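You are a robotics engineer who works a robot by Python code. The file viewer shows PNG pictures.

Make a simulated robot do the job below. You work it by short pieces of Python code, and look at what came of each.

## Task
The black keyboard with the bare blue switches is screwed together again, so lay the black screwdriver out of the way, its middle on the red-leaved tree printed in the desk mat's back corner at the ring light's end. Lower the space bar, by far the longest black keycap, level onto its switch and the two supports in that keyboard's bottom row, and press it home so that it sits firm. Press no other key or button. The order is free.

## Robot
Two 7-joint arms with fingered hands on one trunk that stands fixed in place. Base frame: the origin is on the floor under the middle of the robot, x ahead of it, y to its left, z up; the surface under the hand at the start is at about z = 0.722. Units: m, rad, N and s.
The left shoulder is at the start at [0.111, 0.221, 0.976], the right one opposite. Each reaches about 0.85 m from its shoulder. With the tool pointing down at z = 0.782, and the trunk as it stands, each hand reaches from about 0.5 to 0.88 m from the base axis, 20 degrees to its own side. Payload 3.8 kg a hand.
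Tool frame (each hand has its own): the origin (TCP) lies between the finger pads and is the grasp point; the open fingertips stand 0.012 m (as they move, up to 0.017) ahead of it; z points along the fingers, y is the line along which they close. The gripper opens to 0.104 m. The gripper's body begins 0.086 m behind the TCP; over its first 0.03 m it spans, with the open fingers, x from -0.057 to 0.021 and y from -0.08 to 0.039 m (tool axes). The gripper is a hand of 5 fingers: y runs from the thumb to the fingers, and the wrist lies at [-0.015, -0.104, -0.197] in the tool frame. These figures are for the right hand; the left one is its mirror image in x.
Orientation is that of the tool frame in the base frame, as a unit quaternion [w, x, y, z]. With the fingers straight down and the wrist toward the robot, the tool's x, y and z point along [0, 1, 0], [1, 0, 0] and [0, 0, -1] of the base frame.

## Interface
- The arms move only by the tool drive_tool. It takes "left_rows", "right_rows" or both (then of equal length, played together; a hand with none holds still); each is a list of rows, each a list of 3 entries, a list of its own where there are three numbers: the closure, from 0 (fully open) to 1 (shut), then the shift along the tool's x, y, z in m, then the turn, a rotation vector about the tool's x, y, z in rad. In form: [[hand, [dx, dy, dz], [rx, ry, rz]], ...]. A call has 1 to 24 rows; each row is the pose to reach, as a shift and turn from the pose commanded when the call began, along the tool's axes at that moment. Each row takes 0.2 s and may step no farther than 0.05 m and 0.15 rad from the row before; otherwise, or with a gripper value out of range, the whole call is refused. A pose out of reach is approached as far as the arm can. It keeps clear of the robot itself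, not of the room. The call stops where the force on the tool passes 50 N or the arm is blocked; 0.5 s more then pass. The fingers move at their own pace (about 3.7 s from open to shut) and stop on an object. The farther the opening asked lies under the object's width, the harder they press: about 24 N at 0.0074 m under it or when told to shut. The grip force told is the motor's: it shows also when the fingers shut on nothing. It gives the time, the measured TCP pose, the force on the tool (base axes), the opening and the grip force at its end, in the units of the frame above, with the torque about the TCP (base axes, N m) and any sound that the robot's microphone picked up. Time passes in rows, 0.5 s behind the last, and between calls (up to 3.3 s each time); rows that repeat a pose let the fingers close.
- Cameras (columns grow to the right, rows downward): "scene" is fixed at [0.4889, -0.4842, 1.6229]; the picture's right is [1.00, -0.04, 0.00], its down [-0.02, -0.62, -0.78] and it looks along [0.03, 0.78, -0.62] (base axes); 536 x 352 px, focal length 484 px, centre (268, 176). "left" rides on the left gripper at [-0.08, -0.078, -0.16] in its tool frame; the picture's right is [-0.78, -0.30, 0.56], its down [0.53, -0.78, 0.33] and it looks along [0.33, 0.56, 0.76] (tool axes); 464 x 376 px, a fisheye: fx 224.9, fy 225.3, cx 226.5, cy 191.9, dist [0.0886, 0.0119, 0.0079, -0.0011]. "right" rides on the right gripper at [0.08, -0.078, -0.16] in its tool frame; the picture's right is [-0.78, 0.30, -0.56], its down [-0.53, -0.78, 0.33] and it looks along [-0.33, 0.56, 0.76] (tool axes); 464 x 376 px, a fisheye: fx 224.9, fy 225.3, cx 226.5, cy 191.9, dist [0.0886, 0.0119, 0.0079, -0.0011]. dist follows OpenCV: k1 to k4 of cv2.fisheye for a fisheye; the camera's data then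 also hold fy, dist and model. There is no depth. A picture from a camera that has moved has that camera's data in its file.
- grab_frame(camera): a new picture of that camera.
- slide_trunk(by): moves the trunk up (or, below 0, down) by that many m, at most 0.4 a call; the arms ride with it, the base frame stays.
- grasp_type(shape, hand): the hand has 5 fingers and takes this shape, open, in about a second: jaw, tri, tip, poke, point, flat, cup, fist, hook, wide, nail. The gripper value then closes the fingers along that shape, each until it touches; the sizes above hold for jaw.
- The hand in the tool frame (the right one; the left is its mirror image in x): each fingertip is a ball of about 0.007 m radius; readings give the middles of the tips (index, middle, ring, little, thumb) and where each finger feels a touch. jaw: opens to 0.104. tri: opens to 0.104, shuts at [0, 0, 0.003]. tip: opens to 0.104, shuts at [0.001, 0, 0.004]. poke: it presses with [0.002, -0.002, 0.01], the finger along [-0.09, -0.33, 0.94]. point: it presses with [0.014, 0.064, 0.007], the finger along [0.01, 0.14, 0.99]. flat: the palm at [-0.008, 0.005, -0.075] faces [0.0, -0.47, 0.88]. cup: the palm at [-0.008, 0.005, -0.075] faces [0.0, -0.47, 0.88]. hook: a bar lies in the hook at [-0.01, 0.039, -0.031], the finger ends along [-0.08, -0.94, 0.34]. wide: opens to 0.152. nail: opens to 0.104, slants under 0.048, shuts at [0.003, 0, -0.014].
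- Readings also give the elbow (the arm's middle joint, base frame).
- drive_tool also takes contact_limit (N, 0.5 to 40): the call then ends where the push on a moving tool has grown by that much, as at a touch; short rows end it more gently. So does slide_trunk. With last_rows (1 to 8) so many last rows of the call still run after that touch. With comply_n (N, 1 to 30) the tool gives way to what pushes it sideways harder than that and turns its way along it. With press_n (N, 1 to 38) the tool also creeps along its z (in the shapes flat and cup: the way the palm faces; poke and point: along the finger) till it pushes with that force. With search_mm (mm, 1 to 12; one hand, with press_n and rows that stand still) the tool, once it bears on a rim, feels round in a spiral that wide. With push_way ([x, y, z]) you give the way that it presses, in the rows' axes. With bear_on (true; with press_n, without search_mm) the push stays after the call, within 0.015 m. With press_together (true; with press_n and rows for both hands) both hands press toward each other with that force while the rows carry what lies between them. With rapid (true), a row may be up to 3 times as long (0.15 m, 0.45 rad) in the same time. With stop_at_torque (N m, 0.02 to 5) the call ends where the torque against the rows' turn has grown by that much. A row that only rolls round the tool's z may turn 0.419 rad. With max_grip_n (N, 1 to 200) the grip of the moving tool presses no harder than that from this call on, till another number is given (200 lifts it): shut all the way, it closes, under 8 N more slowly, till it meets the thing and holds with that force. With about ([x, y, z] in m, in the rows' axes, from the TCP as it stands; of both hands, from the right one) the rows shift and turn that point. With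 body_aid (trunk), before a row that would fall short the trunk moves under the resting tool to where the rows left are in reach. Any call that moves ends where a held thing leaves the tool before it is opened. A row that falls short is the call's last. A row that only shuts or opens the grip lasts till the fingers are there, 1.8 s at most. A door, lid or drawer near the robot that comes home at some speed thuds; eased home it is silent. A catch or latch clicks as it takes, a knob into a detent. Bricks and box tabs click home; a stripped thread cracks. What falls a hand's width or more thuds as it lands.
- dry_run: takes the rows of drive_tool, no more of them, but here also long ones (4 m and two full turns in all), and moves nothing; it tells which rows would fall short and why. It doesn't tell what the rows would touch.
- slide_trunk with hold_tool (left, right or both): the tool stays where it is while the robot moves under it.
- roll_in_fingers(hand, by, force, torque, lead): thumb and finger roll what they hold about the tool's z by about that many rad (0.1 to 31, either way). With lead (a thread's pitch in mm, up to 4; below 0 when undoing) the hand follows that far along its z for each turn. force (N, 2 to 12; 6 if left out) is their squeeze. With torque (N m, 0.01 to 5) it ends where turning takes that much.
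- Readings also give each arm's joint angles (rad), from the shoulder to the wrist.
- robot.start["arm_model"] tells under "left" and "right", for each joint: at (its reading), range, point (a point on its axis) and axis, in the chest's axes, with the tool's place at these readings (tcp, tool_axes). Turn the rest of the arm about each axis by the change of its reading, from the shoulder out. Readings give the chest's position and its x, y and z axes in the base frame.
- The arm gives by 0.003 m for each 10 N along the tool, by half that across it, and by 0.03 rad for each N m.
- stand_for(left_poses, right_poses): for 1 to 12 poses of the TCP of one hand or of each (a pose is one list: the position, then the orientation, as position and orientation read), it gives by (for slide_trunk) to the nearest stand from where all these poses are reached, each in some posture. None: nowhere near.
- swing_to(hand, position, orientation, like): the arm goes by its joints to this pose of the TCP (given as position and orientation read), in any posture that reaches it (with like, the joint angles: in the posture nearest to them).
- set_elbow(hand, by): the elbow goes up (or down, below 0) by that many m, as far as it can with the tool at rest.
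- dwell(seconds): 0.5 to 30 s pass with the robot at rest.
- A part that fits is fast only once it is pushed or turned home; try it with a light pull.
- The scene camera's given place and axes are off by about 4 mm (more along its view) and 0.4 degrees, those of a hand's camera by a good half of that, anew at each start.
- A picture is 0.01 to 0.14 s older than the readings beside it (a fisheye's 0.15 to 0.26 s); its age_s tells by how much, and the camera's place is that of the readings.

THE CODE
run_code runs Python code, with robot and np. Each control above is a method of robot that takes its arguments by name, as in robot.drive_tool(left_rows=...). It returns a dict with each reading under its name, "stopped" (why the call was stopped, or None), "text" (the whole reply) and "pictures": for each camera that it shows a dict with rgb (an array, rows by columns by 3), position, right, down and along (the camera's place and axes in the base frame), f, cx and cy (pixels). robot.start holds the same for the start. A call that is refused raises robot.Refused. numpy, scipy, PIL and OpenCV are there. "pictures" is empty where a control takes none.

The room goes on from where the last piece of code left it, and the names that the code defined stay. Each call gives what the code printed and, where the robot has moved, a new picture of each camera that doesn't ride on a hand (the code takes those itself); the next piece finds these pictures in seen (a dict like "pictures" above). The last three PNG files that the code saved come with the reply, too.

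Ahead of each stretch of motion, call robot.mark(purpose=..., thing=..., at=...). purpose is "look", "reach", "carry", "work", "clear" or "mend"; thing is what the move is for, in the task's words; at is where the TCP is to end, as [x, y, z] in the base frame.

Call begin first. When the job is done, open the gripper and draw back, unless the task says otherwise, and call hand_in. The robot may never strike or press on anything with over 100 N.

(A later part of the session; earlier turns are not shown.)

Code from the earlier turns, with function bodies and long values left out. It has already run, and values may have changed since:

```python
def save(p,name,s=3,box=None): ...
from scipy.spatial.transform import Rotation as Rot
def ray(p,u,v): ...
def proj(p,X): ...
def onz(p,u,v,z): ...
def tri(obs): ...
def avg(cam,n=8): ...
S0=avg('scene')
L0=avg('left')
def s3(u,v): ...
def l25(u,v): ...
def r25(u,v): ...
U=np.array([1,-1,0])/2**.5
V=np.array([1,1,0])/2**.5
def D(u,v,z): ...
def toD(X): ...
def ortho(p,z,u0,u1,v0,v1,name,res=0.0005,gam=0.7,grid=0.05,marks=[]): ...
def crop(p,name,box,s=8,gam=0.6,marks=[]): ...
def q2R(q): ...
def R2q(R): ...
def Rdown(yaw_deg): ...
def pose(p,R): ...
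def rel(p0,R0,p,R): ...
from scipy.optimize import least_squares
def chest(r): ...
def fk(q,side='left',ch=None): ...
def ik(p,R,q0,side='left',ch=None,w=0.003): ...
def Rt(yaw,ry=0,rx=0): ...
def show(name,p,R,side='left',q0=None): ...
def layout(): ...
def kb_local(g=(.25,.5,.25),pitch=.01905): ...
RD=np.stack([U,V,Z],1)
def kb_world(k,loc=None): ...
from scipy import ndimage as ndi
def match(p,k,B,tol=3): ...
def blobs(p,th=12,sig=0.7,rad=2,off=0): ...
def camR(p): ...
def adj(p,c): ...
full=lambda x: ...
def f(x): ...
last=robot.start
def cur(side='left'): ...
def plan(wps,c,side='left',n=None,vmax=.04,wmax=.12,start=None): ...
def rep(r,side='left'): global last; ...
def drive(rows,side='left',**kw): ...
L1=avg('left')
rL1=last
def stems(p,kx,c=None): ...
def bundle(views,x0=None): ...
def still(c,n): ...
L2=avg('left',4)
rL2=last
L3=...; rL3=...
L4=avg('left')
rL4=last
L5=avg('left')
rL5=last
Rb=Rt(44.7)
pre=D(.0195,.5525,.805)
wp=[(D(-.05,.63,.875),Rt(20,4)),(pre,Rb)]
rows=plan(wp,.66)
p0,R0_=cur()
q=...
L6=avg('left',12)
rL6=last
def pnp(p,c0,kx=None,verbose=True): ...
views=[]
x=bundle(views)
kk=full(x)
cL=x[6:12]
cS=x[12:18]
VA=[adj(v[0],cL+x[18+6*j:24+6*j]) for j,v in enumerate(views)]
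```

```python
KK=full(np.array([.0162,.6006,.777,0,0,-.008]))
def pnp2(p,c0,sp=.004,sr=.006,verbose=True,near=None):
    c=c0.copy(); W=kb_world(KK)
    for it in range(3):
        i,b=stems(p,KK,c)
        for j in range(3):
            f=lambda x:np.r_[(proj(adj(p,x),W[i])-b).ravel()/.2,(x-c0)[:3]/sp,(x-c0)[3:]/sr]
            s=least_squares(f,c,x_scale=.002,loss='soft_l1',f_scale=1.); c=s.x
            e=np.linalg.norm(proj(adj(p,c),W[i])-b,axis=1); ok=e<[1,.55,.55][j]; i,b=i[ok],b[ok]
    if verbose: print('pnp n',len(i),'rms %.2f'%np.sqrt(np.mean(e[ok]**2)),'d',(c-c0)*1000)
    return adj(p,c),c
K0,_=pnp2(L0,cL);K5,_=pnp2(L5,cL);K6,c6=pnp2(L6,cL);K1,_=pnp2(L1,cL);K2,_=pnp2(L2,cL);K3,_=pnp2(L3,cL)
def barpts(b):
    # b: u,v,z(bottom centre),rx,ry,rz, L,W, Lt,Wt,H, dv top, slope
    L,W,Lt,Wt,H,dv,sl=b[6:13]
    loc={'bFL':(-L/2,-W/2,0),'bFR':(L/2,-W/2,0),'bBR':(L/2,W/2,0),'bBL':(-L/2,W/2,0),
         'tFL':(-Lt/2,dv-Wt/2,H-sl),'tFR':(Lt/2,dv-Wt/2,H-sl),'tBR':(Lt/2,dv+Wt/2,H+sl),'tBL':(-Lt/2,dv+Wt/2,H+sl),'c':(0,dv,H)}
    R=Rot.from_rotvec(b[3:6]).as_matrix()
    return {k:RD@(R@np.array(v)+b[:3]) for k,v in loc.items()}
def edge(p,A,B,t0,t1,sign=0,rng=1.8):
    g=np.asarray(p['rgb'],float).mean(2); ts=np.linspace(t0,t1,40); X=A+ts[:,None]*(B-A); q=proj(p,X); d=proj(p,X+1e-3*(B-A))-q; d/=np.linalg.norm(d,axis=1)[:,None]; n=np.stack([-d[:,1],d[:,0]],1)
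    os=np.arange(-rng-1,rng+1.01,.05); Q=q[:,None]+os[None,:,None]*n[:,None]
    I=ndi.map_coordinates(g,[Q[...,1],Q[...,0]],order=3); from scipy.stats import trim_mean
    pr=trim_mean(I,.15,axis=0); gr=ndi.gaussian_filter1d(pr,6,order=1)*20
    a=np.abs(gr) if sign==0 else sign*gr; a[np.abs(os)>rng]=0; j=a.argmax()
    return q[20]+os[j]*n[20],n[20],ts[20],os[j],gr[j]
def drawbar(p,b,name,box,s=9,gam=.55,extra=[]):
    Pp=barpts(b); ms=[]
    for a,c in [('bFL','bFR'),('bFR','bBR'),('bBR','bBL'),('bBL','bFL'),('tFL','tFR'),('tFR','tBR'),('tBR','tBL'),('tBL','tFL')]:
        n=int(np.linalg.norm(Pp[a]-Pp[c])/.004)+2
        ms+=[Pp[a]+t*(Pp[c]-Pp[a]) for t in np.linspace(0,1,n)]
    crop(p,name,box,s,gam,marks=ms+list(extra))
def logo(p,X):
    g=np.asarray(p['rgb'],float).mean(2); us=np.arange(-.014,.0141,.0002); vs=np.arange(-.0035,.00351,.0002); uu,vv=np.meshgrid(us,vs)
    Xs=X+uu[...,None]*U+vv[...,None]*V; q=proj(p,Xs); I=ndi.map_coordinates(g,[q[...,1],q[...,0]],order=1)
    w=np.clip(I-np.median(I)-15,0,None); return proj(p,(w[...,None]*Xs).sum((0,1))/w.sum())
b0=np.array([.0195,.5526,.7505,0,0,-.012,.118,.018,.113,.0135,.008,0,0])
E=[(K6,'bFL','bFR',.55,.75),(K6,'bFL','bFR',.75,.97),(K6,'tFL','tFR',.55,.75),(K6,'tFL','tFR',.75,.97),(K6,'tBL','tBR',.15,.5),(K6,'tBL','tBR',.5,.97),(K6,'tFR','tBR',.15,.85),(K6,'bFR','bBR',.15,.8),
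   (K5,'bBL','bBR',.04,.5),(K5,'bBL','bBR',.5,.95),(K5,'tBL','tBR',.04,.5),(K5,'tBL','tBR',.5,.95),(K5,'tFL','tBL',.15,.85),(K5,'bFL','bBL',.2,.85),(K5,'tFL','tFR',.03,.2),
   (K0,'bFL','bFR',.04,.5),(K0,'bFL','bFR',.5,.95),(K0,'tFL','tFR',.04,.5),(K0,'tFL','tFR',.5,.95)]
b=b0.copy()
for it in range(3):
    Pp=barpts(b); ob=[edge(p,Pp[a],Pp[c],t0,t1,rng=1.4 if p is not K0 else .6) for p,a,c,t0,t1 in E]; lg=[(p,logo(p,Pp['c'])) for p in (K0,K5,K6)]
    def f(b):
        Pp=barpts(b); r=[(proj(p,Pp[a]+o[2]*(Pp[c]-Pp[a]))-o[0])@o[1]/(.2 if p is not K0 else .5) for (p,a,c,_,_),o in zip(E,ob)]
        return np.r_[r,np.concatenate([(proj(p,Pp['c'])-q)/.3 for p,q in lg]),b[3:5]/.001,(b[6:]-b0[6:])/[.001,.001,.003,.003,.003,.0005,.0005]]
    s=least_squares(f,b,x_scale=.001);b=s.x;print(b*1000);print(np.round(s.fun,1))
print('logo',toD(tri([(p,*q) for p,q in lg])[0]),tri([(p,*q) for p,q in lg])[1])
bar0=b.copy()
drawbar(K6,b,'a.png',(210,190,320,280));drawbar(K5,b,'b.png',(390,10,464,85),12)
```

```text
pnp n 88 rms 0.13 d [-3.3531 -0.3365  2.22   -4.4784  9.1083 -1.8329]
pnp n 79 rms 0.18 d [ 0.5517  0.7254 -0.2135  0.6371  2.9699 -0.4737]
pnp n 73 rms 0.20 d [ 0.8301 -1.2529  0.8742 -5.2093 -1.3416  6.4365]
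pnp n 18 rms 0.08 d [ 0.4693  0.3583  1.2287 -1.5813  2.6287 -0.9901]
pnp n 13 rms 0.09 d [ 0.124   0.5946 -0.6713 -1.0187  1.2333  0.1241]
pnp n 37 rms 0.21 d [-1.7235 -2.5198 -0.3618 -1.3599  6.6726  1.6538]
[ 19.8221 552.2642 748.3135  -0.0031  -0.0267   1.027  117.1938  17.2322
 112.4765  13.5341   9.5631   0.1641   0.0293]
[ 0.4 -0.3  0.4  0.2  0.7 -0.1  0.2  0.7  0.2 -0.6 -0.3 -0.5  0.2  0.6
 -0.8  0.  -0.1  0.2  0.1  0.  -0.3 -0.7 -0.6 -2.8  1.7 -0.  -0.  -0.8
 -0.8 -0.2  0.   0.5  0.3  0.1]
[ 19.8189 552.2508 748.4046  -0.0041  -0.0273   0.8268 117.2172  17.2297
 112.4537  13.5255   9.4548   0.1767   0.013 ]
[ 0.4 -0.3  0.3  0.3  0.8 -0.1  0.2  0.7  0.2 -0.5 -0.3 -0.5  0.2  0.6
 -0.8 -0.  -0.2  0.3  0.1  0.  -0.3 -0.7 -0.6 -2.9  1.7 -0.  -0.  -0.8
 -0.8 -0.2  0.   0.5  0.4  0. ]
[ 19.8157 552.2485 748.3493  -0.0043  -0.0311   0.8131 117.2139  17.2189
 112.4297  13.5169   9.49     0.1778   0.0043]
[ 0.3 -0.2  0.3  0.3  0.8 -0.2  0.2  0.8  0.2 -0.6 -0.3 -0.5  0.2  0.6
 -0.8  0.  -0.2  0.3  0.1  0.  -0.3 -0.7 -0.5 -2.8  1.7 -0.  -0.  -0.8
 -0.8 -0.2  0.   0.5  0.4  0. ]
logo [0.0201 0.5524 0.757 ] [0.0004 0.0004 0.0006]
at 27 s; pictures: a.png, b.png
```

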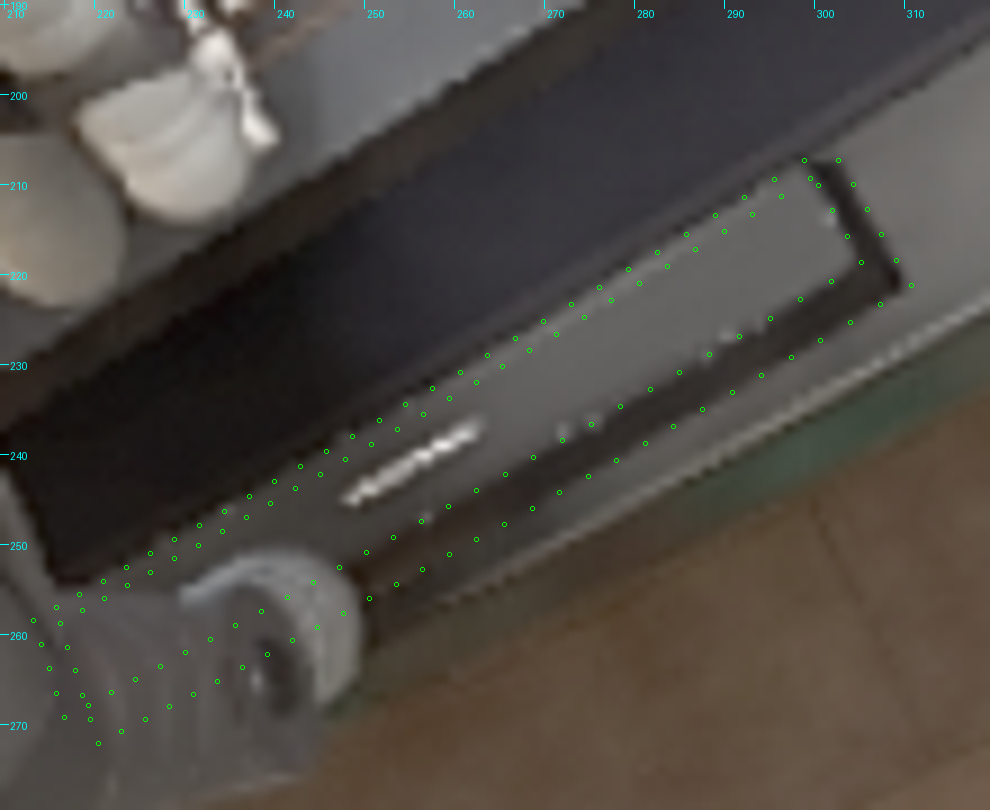

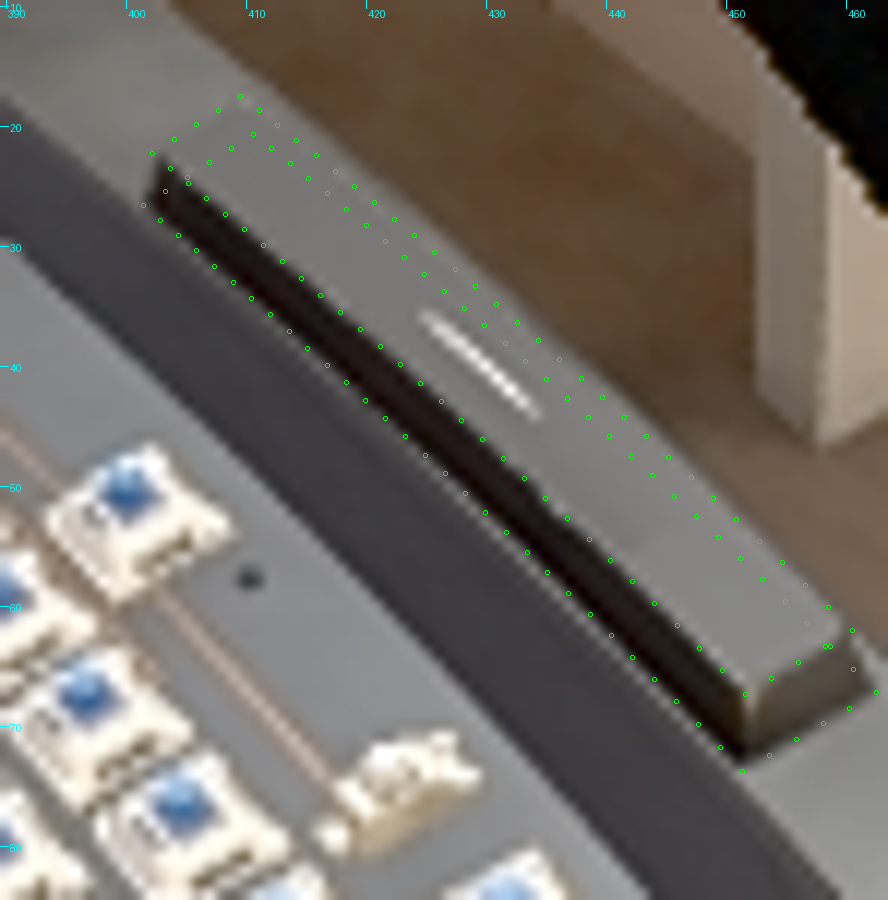

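```python
# nominal mount from data (averaged)
Ms=[];ts=[]
for p,r_ in [(L0,robot.start),(L1,rL1),(L2,rL2),(L3,rL3),(L4,rL4),(L5,rL5),(L6,rL6)]:
    R=q2R(r_['left_orientation']); Ms.append(R.T@camR(p)); ts.append(R.T@(p['position']-np.array(r_['left_position'])))
print(np.array(ts)*1000)
Mn=Rot.from_matrix(Ms).mean().as_matrix(); tn=np.mean(ts,0); print(tn,[np.round(Rot.from_matrix(Mn.T@M).as_rotvec()*1000,1) for M in Ms])
mount={'position':tn,'right':Mn[:,0],'down':Mn[:,1],'along':Mn[:,2]}
def toolcam(p): q=dict(p); q.update(mount); return adj(q,cL)
def toolK(Kp):
    m=toolcam(Kp); R=camR(Kp)@camR(m).T; return Kp['position']-R@m['position'],R
for n,Kp,r_ in [('2',K2,rL2),('3',K3,rL3),('5',K5,rL5),('6',K6,rL6)]:
    p,R=toolK(Kp); print(n,toD(p),toD(p-np.array(r_['left_position']))*1000,RD.T@Rot.from_matrix(R@q2R(r_['left_orientation']).T).as_rotvec()*1000)
p,R=toolK(K2); print('mat touch',toD(p+R@[-0.0129,0.0235,0.0123]))
p,R=toolK(K6); print('tool rot in desk frame',RD.T@Rot.from_matrix(R@Rt(45).T).as_rotvec()*1000)
def ball(c,cam,r=.007):
    d=np.array(c)-cam; d/=np.linalg.norm(d); a=np.cross(d,[1,0,0]);a/=np.linalg.norm(a);b_=np.cross(d,a)
    return [np.array(c)+r*(np.cos(t)*a+np.sin(t)*b_) for t in np.linspace(0,2*np.pi,16)]
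T6=toolcam(L6)
crop(T6,'a.png',(190,170,290,290),8,gam=.55,marks=sum([ball(rL6['left_fingertips'][i],T6['position']) for i in (0,1,4)],[]))
```

```text
[[ -80.5237  -79.3237 -158.0742]
 [ -79.8104  -77.2109 -159.7472]
 [ -80.843   -76.5654 -160.7638]
 [ -79.8571  -78.7283 -158.2284]
 [ -80.4064  -80.203  -157.9092]
 [ -78.9903  -78.0902 -160.8385]
 [ -79.1934  -78.983  -159.431 ]]
[-0.0799 -0.0784 -0.1593] [array([ 0.6, -1.7,  0.9]), array([2. , 2.9, 0.6]), array([-0.9,  0.6, -2.9]), array([-0.8, -1.5, -1.1]), array([-0.6, -0.5,  1.9]), array([0.3, 0.3, 1. ]), array([-0.6, -0.1, -0.3])]
2 [0.3621 0.7464 0.7674] [ 0.511  -1.3584  1.1625] [-2.351   1.0248  2.8771]
3 [-0.1727  0.8237  0.8027] [ 1.4214 -0.3913  0.26  ] [-3.9388  4.0404  0.0591]
5 [-0.164   0.8331  0.9157] [-0.5284 -0.0222  0.9034] [-2.8257  0.9712 -1.6948]
6 [0.0179 0.5519 0.8069] [-0.6581 -0.1647 -0.5017] [-5.7407  6.3118 -1.0228]
mat touch [0.3852 0.7356 0.7527]
tool rot in desk frame [-4.234   2.5977 -7.8152]
at 27 s; pictures: a.png
```

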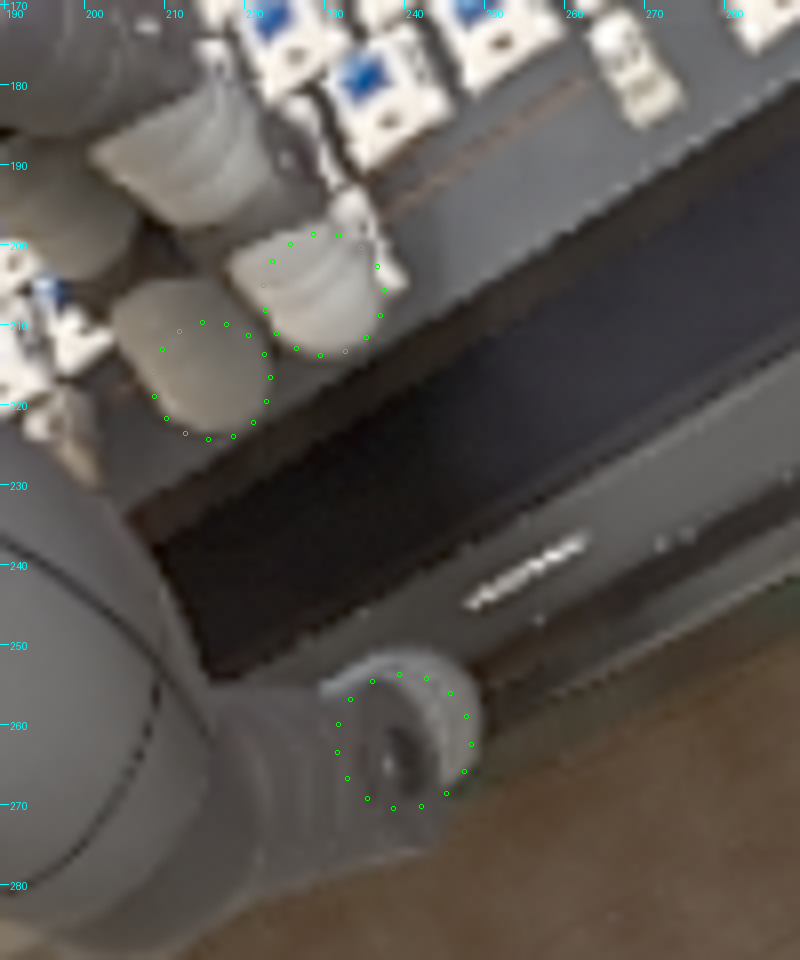

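```python
def planK(Kp,wps,c,n): return plan(wps,c,n=n,start=toolK(Kp))
Rg=Rt(45.0); pgb=D(.0198,.5532,.7645)
robot.mark(purpose='reach',thing='space bar',at=pgb.tolist())
r=drive(planK(K6,[(pgb+D(0,0,.02),Rg),(pgb,Rg)],.77,9),contact_limit=2.0)
L7=avg('left',12);rL7=last
K7,c7=pnp2(L7,cL)
def showK(Kp):
    p,R=toolK(Kp); print('toolK',toD(p)*1000,'rot',RD.T@Rot.from_matrix(R@Rt(45).T).as_rotvec()*1000)
showK(K7)
drawbar(K7,bar0,'a.png',(185,150,315,280),8)
```

```text
t 29.5 stopped stopped in row 8 (left hand): the force on the tool changed by as much as was asked; the commanded pose now lies on the row's line, as far along as the tool got | uvz [0.0205 0.5541 0.7734] F [-0.2, -0.3, -0.6] w 0.0245 g 0.0
    left_orientation: [0.001, 0.382, 0.924, 0.0]
    left_torque: [0.01, 0.01, -0.02]
    left_shape: tri
    left_fingertips: [[-0.0093, 0.0191, 0.0039], [0.0098, 0.0179, 0.0035], [0.0253, -0.0072, -0.0551], [0.0373, -0.0081, -0.0601], [0.0006, -0.0196, 0.0034]]
    left_touch: [-, [0.0088, 0.0317, 0.004], -, -, -]
    left_joint angles: [-0.864, 1.885, 0.309, 2.182, 0.541, -1.122, 2.112]
    left_elbow: [0.1454, 0.4957, 1.1829]
    left joints allow a turn about the tool's z of: [0.349, -1.396]
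    trunk travel left (down, up): [-0.23, 0.226]
    chest position: [0.0095, 0.0009, 1.1578]
    chest axes: [[0.9908, 0.0, -0.1353], [0.0, 1.0, -0.0001], [0.1353, 0.0001, 0.9908]]
    stopped in row 8 (left hand): the force on the tool changed by as much as was asked; the commanded pose now lies on the row's line, as far along as the tool got
pnp n 72 rms 0.23 d [-0.6021  1.0856 -1.5541 -2.7638  5.8719 -0.6088]
toolK [ 20.6741 552.6952 773.7026] rot [-0.9272 -5.9649  2.8027]
at 30 s; pictures: scene, a.png
```

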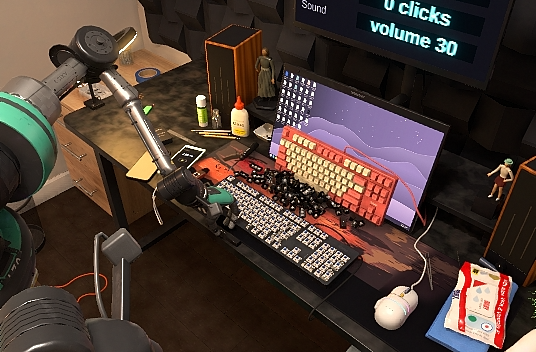

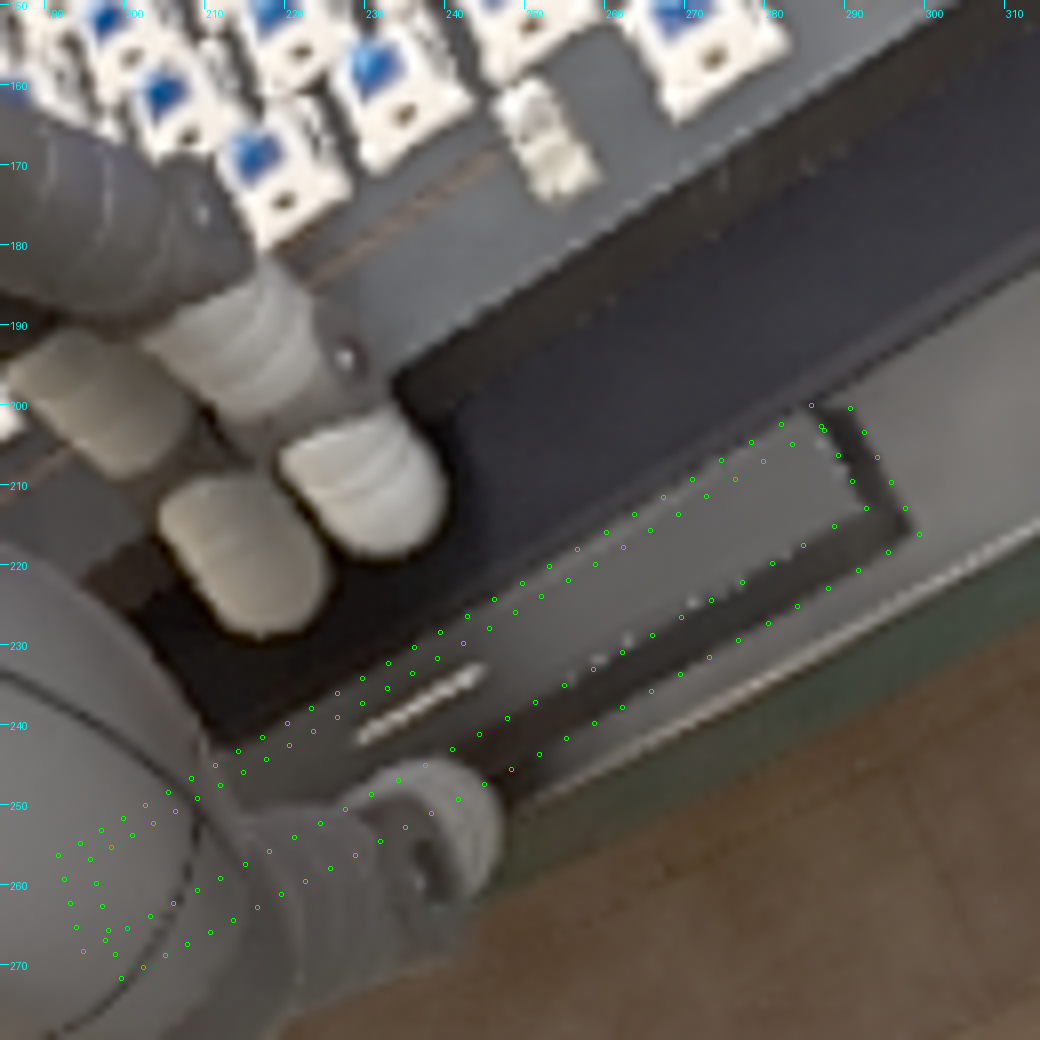

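```python
T7=toolcam(L7)
def onx(p,u,v,x):
    o,d=ray(p,u,v); return o+d*(x-o[0])/d[0]
for xx in (-.014,-.016,-.018):
    print(xx,'DIP',onx(T7,228.3,194.3,xx)*1000,'PIP',onx(T7,210.5,175.5,xx)*1000)
for xx in (-.007,-.009,-.012): print('thumbIP',onx(T7,238,258.5,xx)*1000)
print('kb edge',[toD(onz(K7,260,179.7,z)) for z in (.768,.77)],'kb bottom',toD(onz(K7,260,187.7,.7525)))
print('desk edge',toD(onz(K7,280,233,.749)),'mat edge top',toD(onz(K7,300,189.3,.7525)),'mat edge bottom',toD(onz(K7,300,191.3,.749)))
ortho(K7,0.769,-.07,0.11,0.52,0.64,'a.png',0.00015,grid=.01,gam=.55)
ortho(K5,0.769,-.07,0.11,0.52,0.64,'b.png',0.00015,grid=.01,gam=.55)
S7=avg('scene',8); crop(S7,'c.png',(185,165,275,255),11,gam=.55)
```

```text
-0.014 DIP [-14.      34.0184  -1.0032] PIP [-14.      46.1226 -22.824 ]
-0.016 DIP [-16.      30.7217  -5.6556] PIP [-16.      42.4734 -26.841 ]
-0.018 DIP [-18.      27.425  -10.3079] PIP [-18.      38.8242 -30.8579]
thumbIP [ -7.     -28.0591 -11.9579]
thumbIP [ -9.     -29.4104 -15.8905]
thumbIP [-12.     -31.4374 -21.7894]
kb edge [array([0.0658, 0.5852, 0.768 ]), array([0.0663, 0.5839, 0.77  ])] kb bottom [0.0588 0.5878 0.7525]
desk edge [0.0565 0.5392 0.749 ] mat edge top [0.0909 0.5635 0.7525] mat edge bottom [0.0898 0.5635 0.749 ]
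at 30 s; pictures: a.png, b.png, c.png
```

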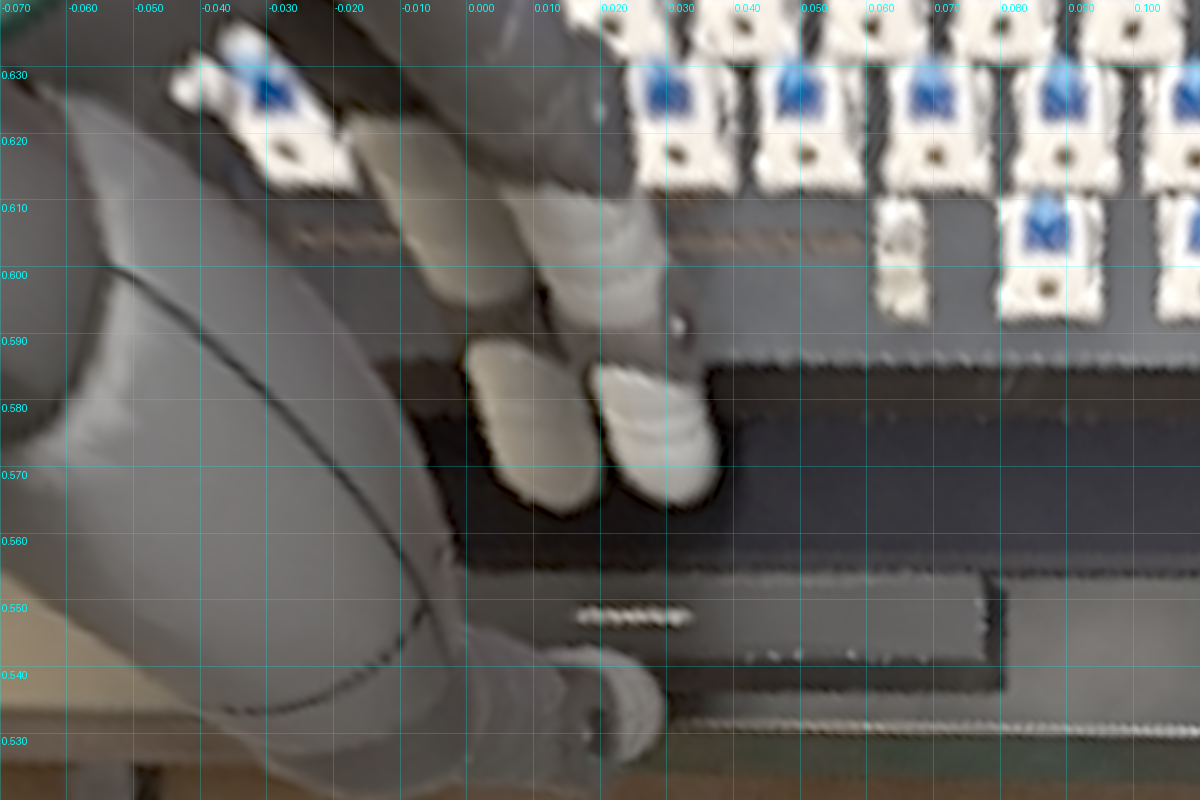

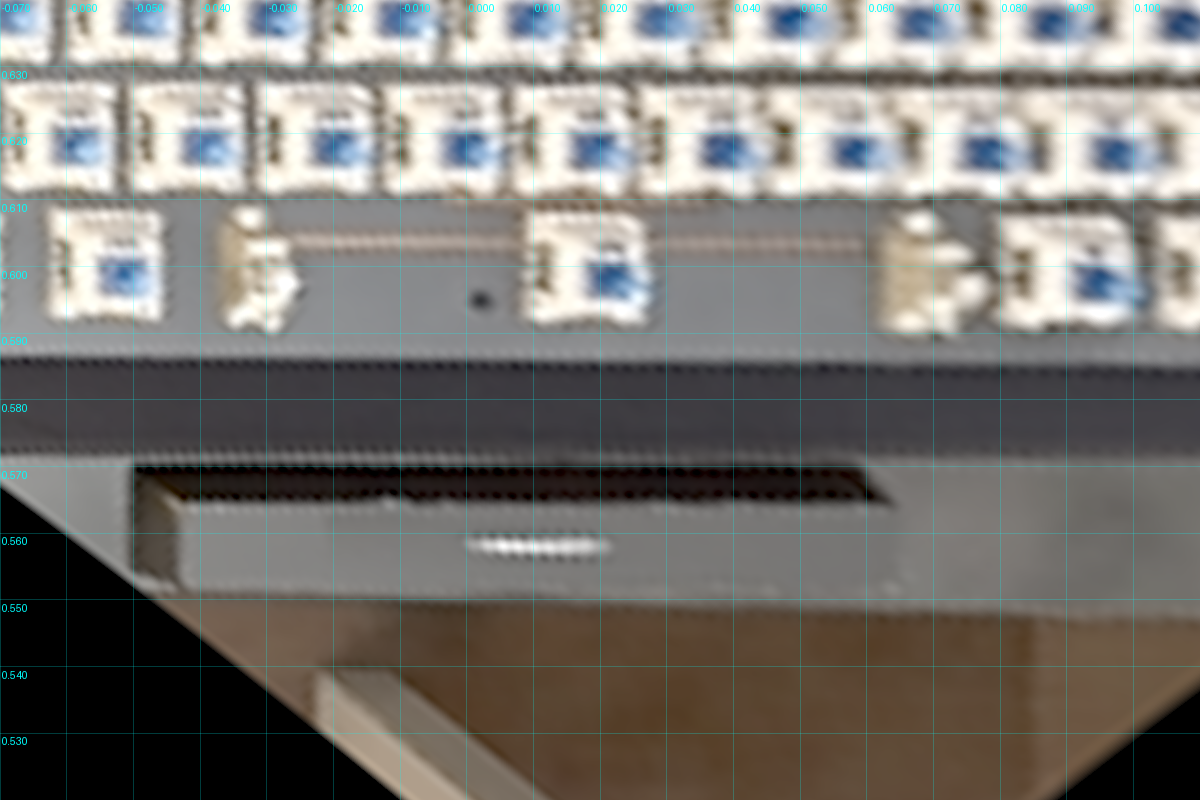

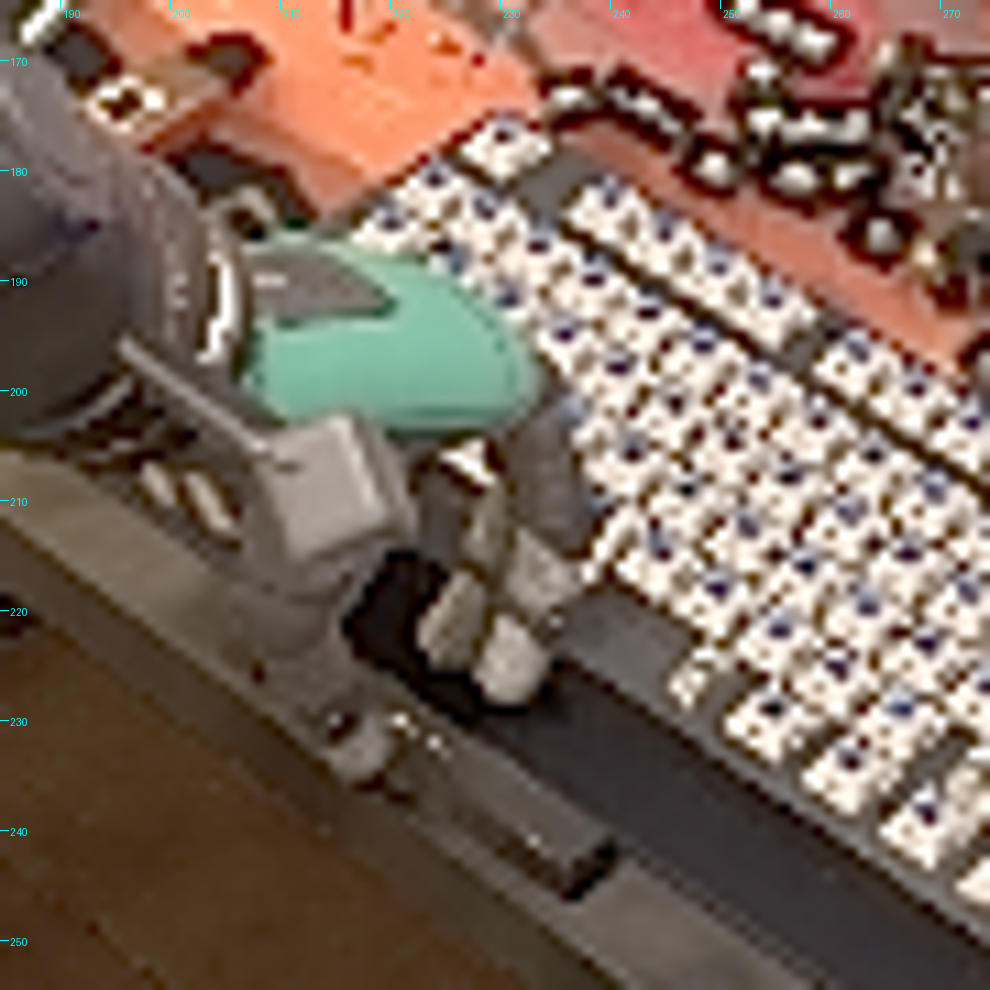

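```python
def byfinger(vf,zf,al,yf=.0185,u=.0198):
    R=Rt(45,0,-al); return D(u,vf,zf)-R@np.array([0,yf,.0038]),R
wp=[byfinger(.5672,.7675,8),byfinger(.5662,.7615,15)]
print([toD(w[0]) for w in wp],toD(wp[1][1][:,2]))
rows=planK(K7,wp,.77,8)
p0,R0_=toolK(K7)
print(robot.dry_run(left_rows=rows+[[.77]+rel(p0,R0_,D(.018,v,z),Rt(45,0,-a)) for v,z,a in [(.548,.80,15),(.6,.80,15),(.6,.785,15)]])['text'])
q=np.array(last['left_joint angles'])
print(ik(*wp[1],q))
```

```text
[array([0.0198, 0.5484, 0.7687]), array([0.0198, 0.5473, 0.7604])] [ 0.      0.2588 -0.9659]
every row is in reach
left fingertips at the last pose, as now bent (base frame): [[0.458, 0.419, 0.786], [0.445, 0.431, 0.785], [0.405, 0.415, 0.836], [0.395, 0.421, 0.841], [0.425, 0.399, 0.776]]
(array([-0.9984,  2.2846,  0.1666,  2.2197,  0.3245, -1.3184,  2.6826]), np.float64(0.0004921979817281264), array([0.1535, 0.281 , 2.399 , 0.2936, 2.5379, 0.6888, 0.3194]))
at 30 s; pictures: scene
```

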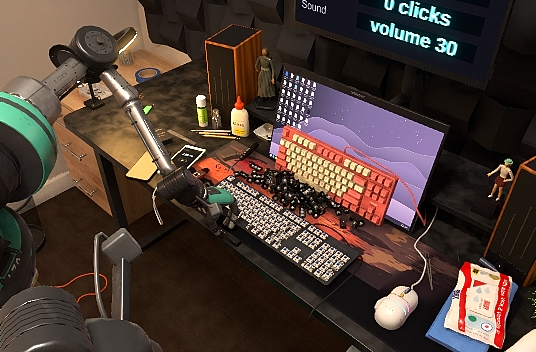

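```python
rows=planK(K7,wp,.77,9)
robot.mark(purpose='reach',thing='space bar',at=wp[1][0].tolist())
r=drive(rows,contact_limit=2.0)
L8=avg('left',12);rL8=last
K8,c8=pnp2(L8,cL);showK(K8)
def tipsK(Kp,r):
    p,R=toolK(Kp); print('tips',toD(p+np.array(r['left_fingertips'])[[0,1,4]]@R.T)*1000)
    print(r.get('left_touch'))
tipsK(K8,last)
drawbar(K8,bar0,'a.png',(185,150,315,280),8)
```

```text
t 31.6 stopped None | uvz [0.0202 0.5486 0.7608] F [-0.4, -0.5, 0.8] w 0.0249 g 0.0
    left_orientation: [0.052, 0.38, 0.915, 0.126]
    left_torque: [0.0, -0.02, 0.03]
    left_shape: tri
    left_fingertips: [[-0.0093, 0.0191, 0.0039], [0.0086, 0.0193, 0.0035], [0.0253, -0.0072, -0.0551], [0.0373, -0.0081, -0.0601], [0.0006, -0.0196, 0.0034]]
    left_joint angles: [-1.115, 2.086, 0.339, 2.208, 0.239, -1.384, 2.499]
    left_elbow: [0.2008, 0.4692, 1.1731]
    left joints allow a turn about the tool's z of: [5.76, -0.524]
    trunk travel left (down, up): [-0.23, 0.226]
    chest position: [0.01, -0.0004, 1.1572]
    chest axes: [[0.9909, 0.0, -0.1344], [0.0, 1.0, 0.0002], [0.1344, -0.0002, 0.9909]]
pnp n 57 rms 0.27 d [ -2.5643  -2.8122   0.317  -16.8429  16.2829   6.9338]
toolK [ 19.3391 547.3851 759.8885] rot [247.2705  -1.8042  -2.5598]
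tips [[ 28.6914 566.8331 760.7957]
 [ 10.7912 566.9784 761.2062]
 [ 18.701  529.2152 751.7937]]
None
at 32 s; pictures: scene, a.png
```

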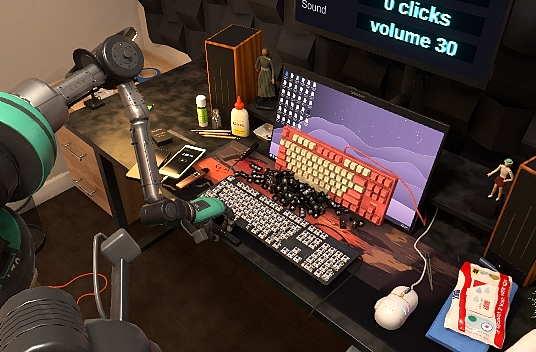

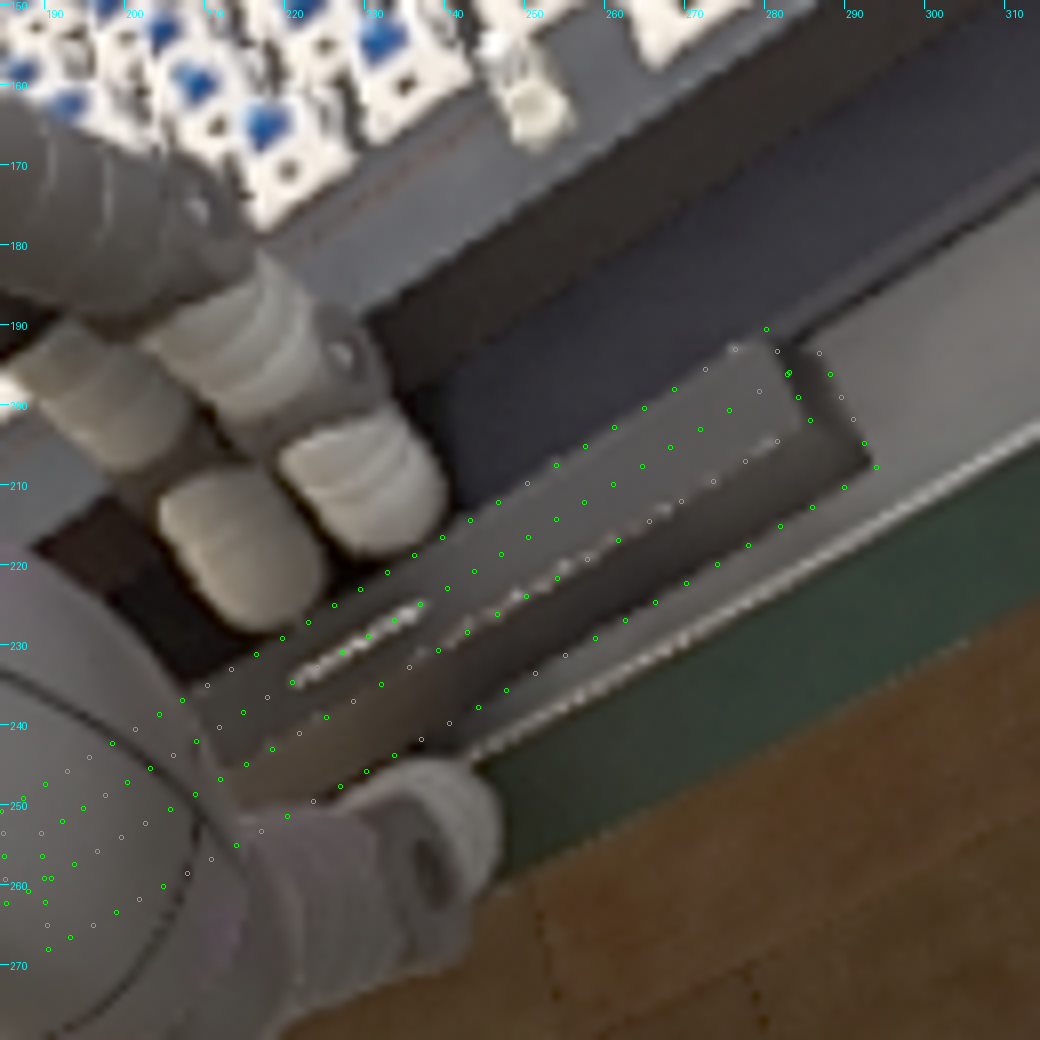

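```python
p0,R0_=toolK(K8)
R0_=Rt(45,0,-15)
pf,Rf=byfinger(.5615,.7612,11,yf=.0125,u=.0195)
d_,w_=rel(p0,R0_,pf,Rf); d_=np.array(d_);w_=np.array(w_); print(d_,w_)
rows=[[c,(d_*t).tolist(),(w_*t).tolist()] for c,t in [(.80,.5),(.83,1),(1,1),(1,1)]]
robot.mark(purpose='reach',thing='space bar',at=pf.tolist())
r=drive(rows,max_grip_n=6)
L9=avg('left',12);rL9=last
K9,c9=pnp2(L9,cL);showK(K9);tipsK(K9,last)
drawbar(K9,bar0,'a.png',(185,150,315,280),8)
crop(K9,'b.png',(185,150,315,280),8,gam=.55)
```

```text
[-0.0002  0.0018 -0.0023] [ 0.0698  0.     -0.    ]
t 33.3 stopped None | uvz [0.0195 0.5498 0.7613] F [-0.8, -1.7, 0.1] w 0.0212 g 6.1
    left_orientation: [0.036, 0.381, 0.919, 0.093]
    left_mean force: [-0.66, -1.07, -0.13]
    left_torque: [0.01, 0.0, 0.01]
    left_shape: tri
    left_fingertips: [[-0.0091, 0.0163, 0.0031], [0.0088, 0.0154, 0.003], [0.0252, -0.0065, -0.0651], [0.0371, -0.0058, -0.0698], [-0.0009, -0.0134, 0.0013]]
    left_touch: [-, -, -, -, [0.004, -0.0131, 0.0088]]
    left_joint angles: [-1.042, 2.039, 0.319, 2.21, 0.3, -1.3, 2.419]
    left_elbow: [0.1898, 0.478, 1.1818]
    left joints allow a turn about the tool's z of: [6.283, -0.873]
    trunk travel left (down, up): [-0.23, 0.226]
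    chest position: [0.01, -0.0003, 1.1572]
    chest axes: [[0.9909, 0.0, -0.1344], [0.0, 1.0, 0.0001], [0.1344, -0.0001, 0.9909]]
pnp n 65 rms 0.25 d [-0.7922 -0.2831  0.0947 -6.8256  7.3754  0.1883]
toolK [ 19.4224 548.7857 761.6673] rot [191.4579  -0.2561   0.2653]
tips [[ 28.5184 565.38   761.7282]
 [ 10.6186 564.4731 761.6501]
 [ 20.3265 535.8782 757.8414]]
[None, None, None, None, [0.004, -0.0131, 0.0088]]
at 33 s; pictures: scene, a.png, b.png
```

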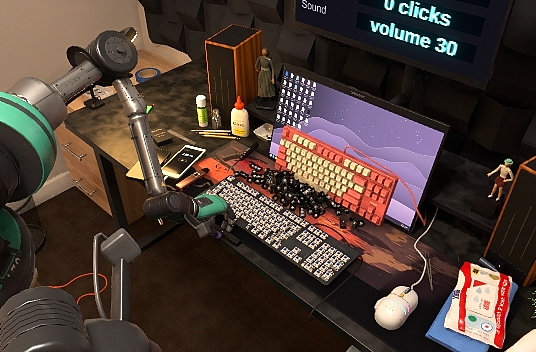

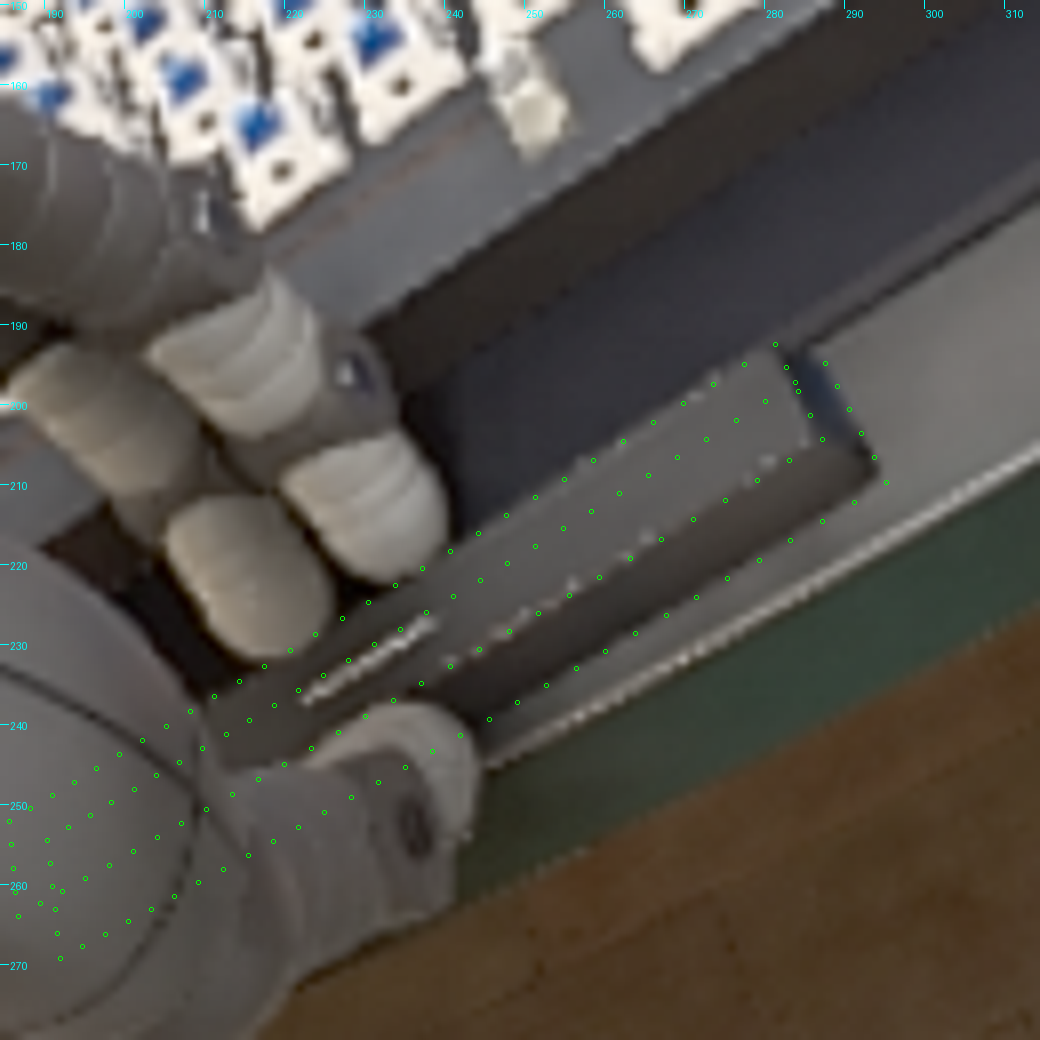

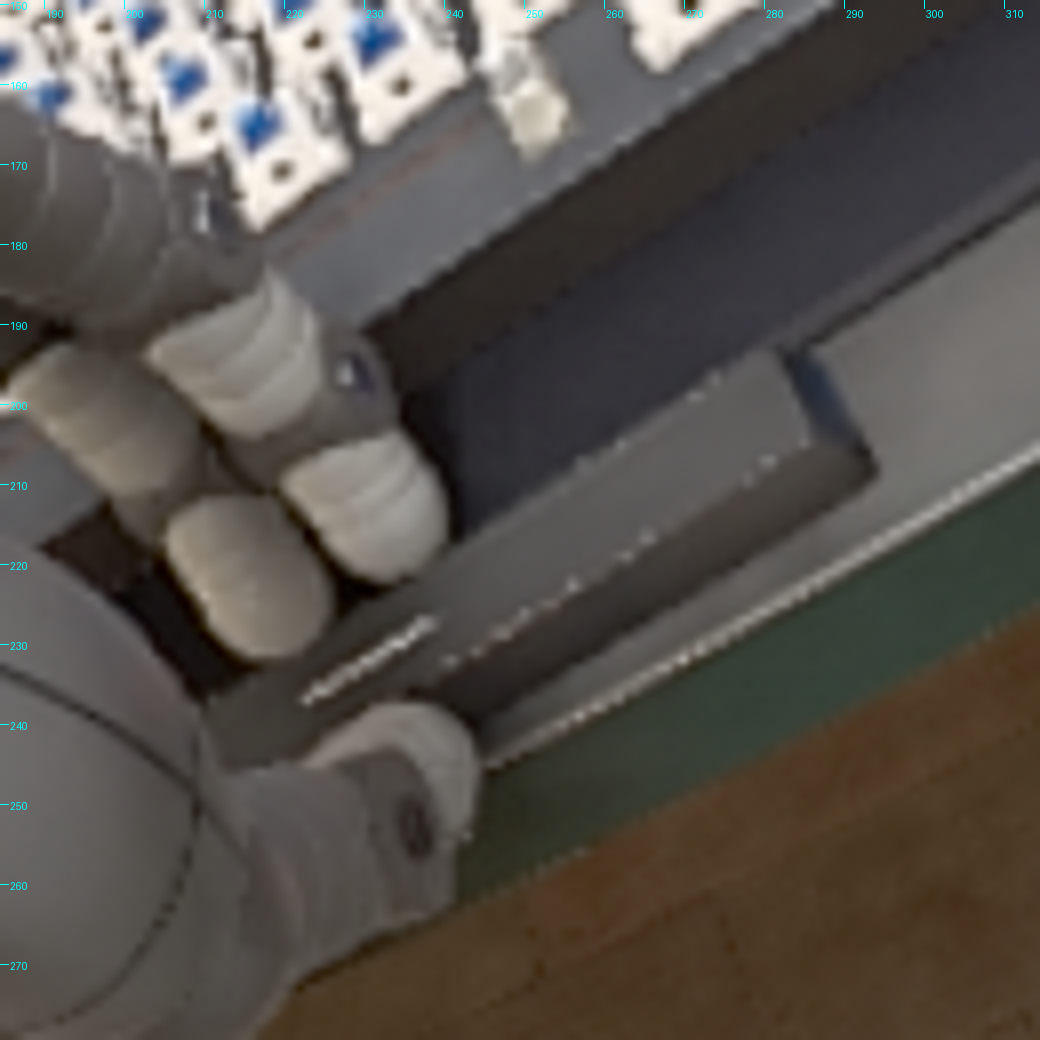

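```python
Ra=Rt(45,0,-11);Rn=Rt(45,0,-8.5); fm=np.array([0,.016,.003])
d_,w_=rel(np.zeros(3),Ra,Ra@fm+D(0,-.0002,.0008)-Rn@fm,Rn); d_=np.array(d_);w_=np.array(w_)
rows=[[1,(d_*t).tolist(),(w_*t).tolist()] for t in (.5,1,1,1,1)]
robot.mark(purpose='reach',thing='space bar',at=(cur()[0]+cur()[1]@d_).tolist())
r=drive(rows,max_grip_n=6)
L10=avg('left',12);rL10=last
K10,c10=pnp2(L10,cL);showK(K10);tipsK(K10,last)
drawbar(K10,bar0,'a.png',(185,150,315,280),8)
```

```text
t 34.9 stopped None | uvz [0.0218 0.5493 0.7633] F [0.6, -0.4, 1.5] w 0.0156 g 4.8
    left_orientation: [0.029, 0.382, 0.921, 0.071]
    left_mean force: [0.3, -0.01, 0.63]
    left_torque: [-0.02, 0.0, 0.01]
    left_shape: tri
    left_fingertips: [[-0.0077, 0.0143, 0.0034], [0.0089, 0.0133, 0.0035], [0.0246, -0.0052, -0.0651], [0.0371, -0.0058, -0.0698], [0.0001, -0.0118, 0.0017]]
    left_touch: [[-0.0077, 0.0089, 0.0071], [0.0096, 0.0084, 0.0062], -, -, [0.0007, -0.0051, 0.0037]]
    left_joint angles: [-0.986, 2.025, 0.293, 2.21, 0.353, -1.246, 2.377]
    left_elbow: [0.1816, 0.4794, 1.1861]
    left joints allow a turn about the tool's z of: [6.283, -0.873]
    trunk travel left (down, up): [-0.23, 0.226]
    chest position: [0.0099, -0.0003, 1.1574]
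    chest axes: [[0.991, 0.0, -0.1342], [0.0, 1.0, 0.0001], [0.1342, -0.0001, 0.991]]
pnp n 63 rms 0.26 d [-1.0911 -0.8492  0.7076 -5.9407  6.1549  1.5971]
toolK [ 19.7948 548.594  763.8605] rot [145.8458  -1.1442   0.0592]
tips [[ 27.4967 563.2361 762.5836]
 [ 10.8969 562.2617 762.3203]
 [ 19.6985 537.1664 760.4635]]
[[-0.0077, 0.0089, 0.0071], [0.0096, 0.0084, 0.0062], None, None, [0.0007, -0.0051, 0.0037]]
at 35 s; pictures: scene, a.png
```

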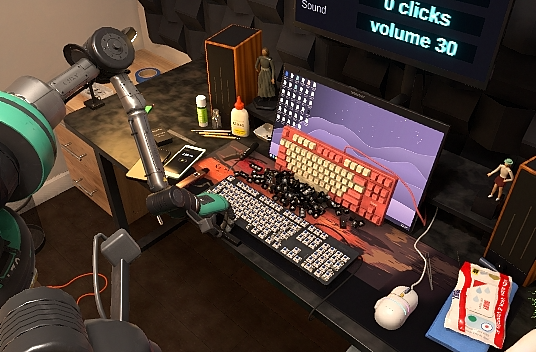

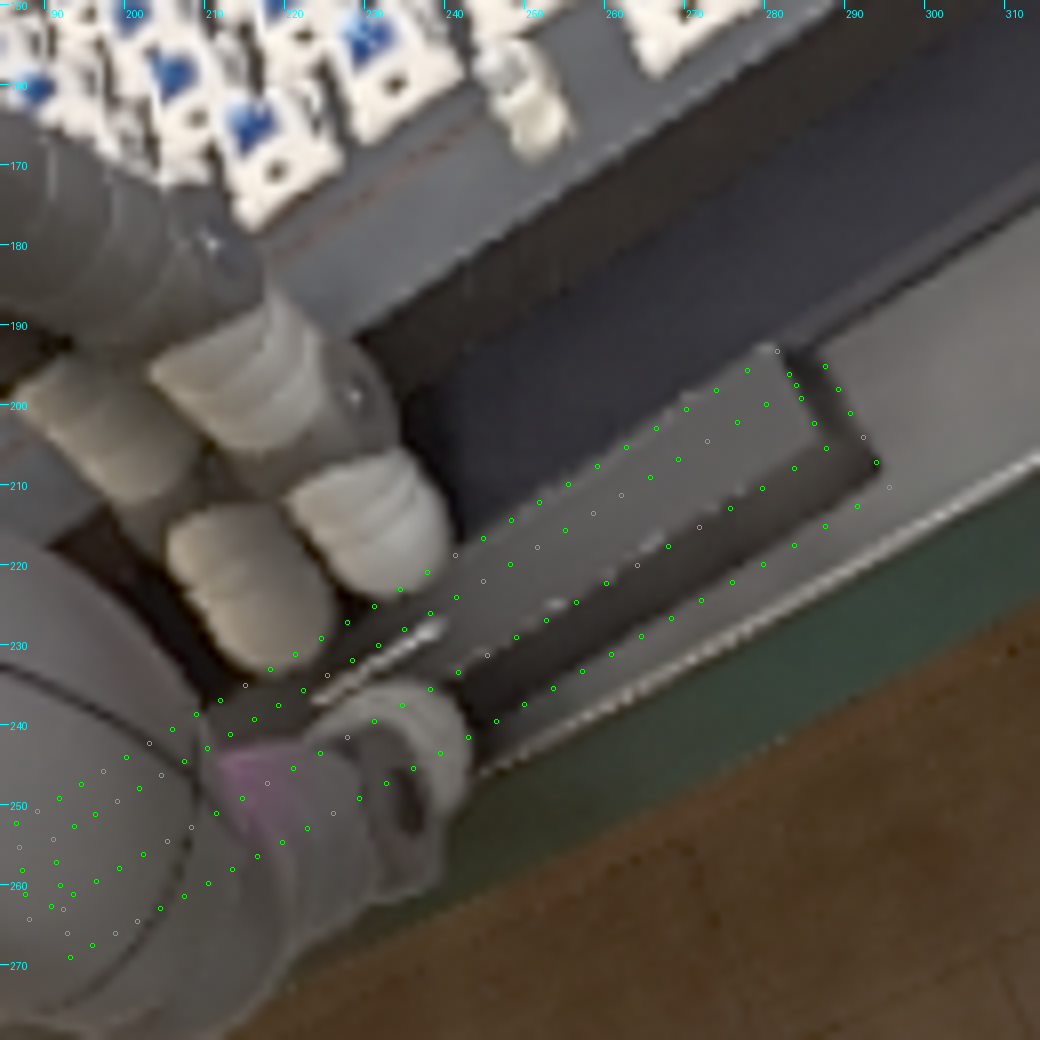

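```python
crop(L2,'a.png',(305,185,425,300),9,gam=1.2,marks=list(proj(K2,kb_world(KK))))
crop(L3,'b.png',(350,0,464,85),10,gam=1.2,marks=list(proj(K3,kb_world(KK))))
crop(L10,'c.png',(160,0,464,200),4.5,gam=.9,marks=list(proj(K10,kb_world(KK))))
```

```text
at 35 s; pictures: a.png, b.png, c.png
```

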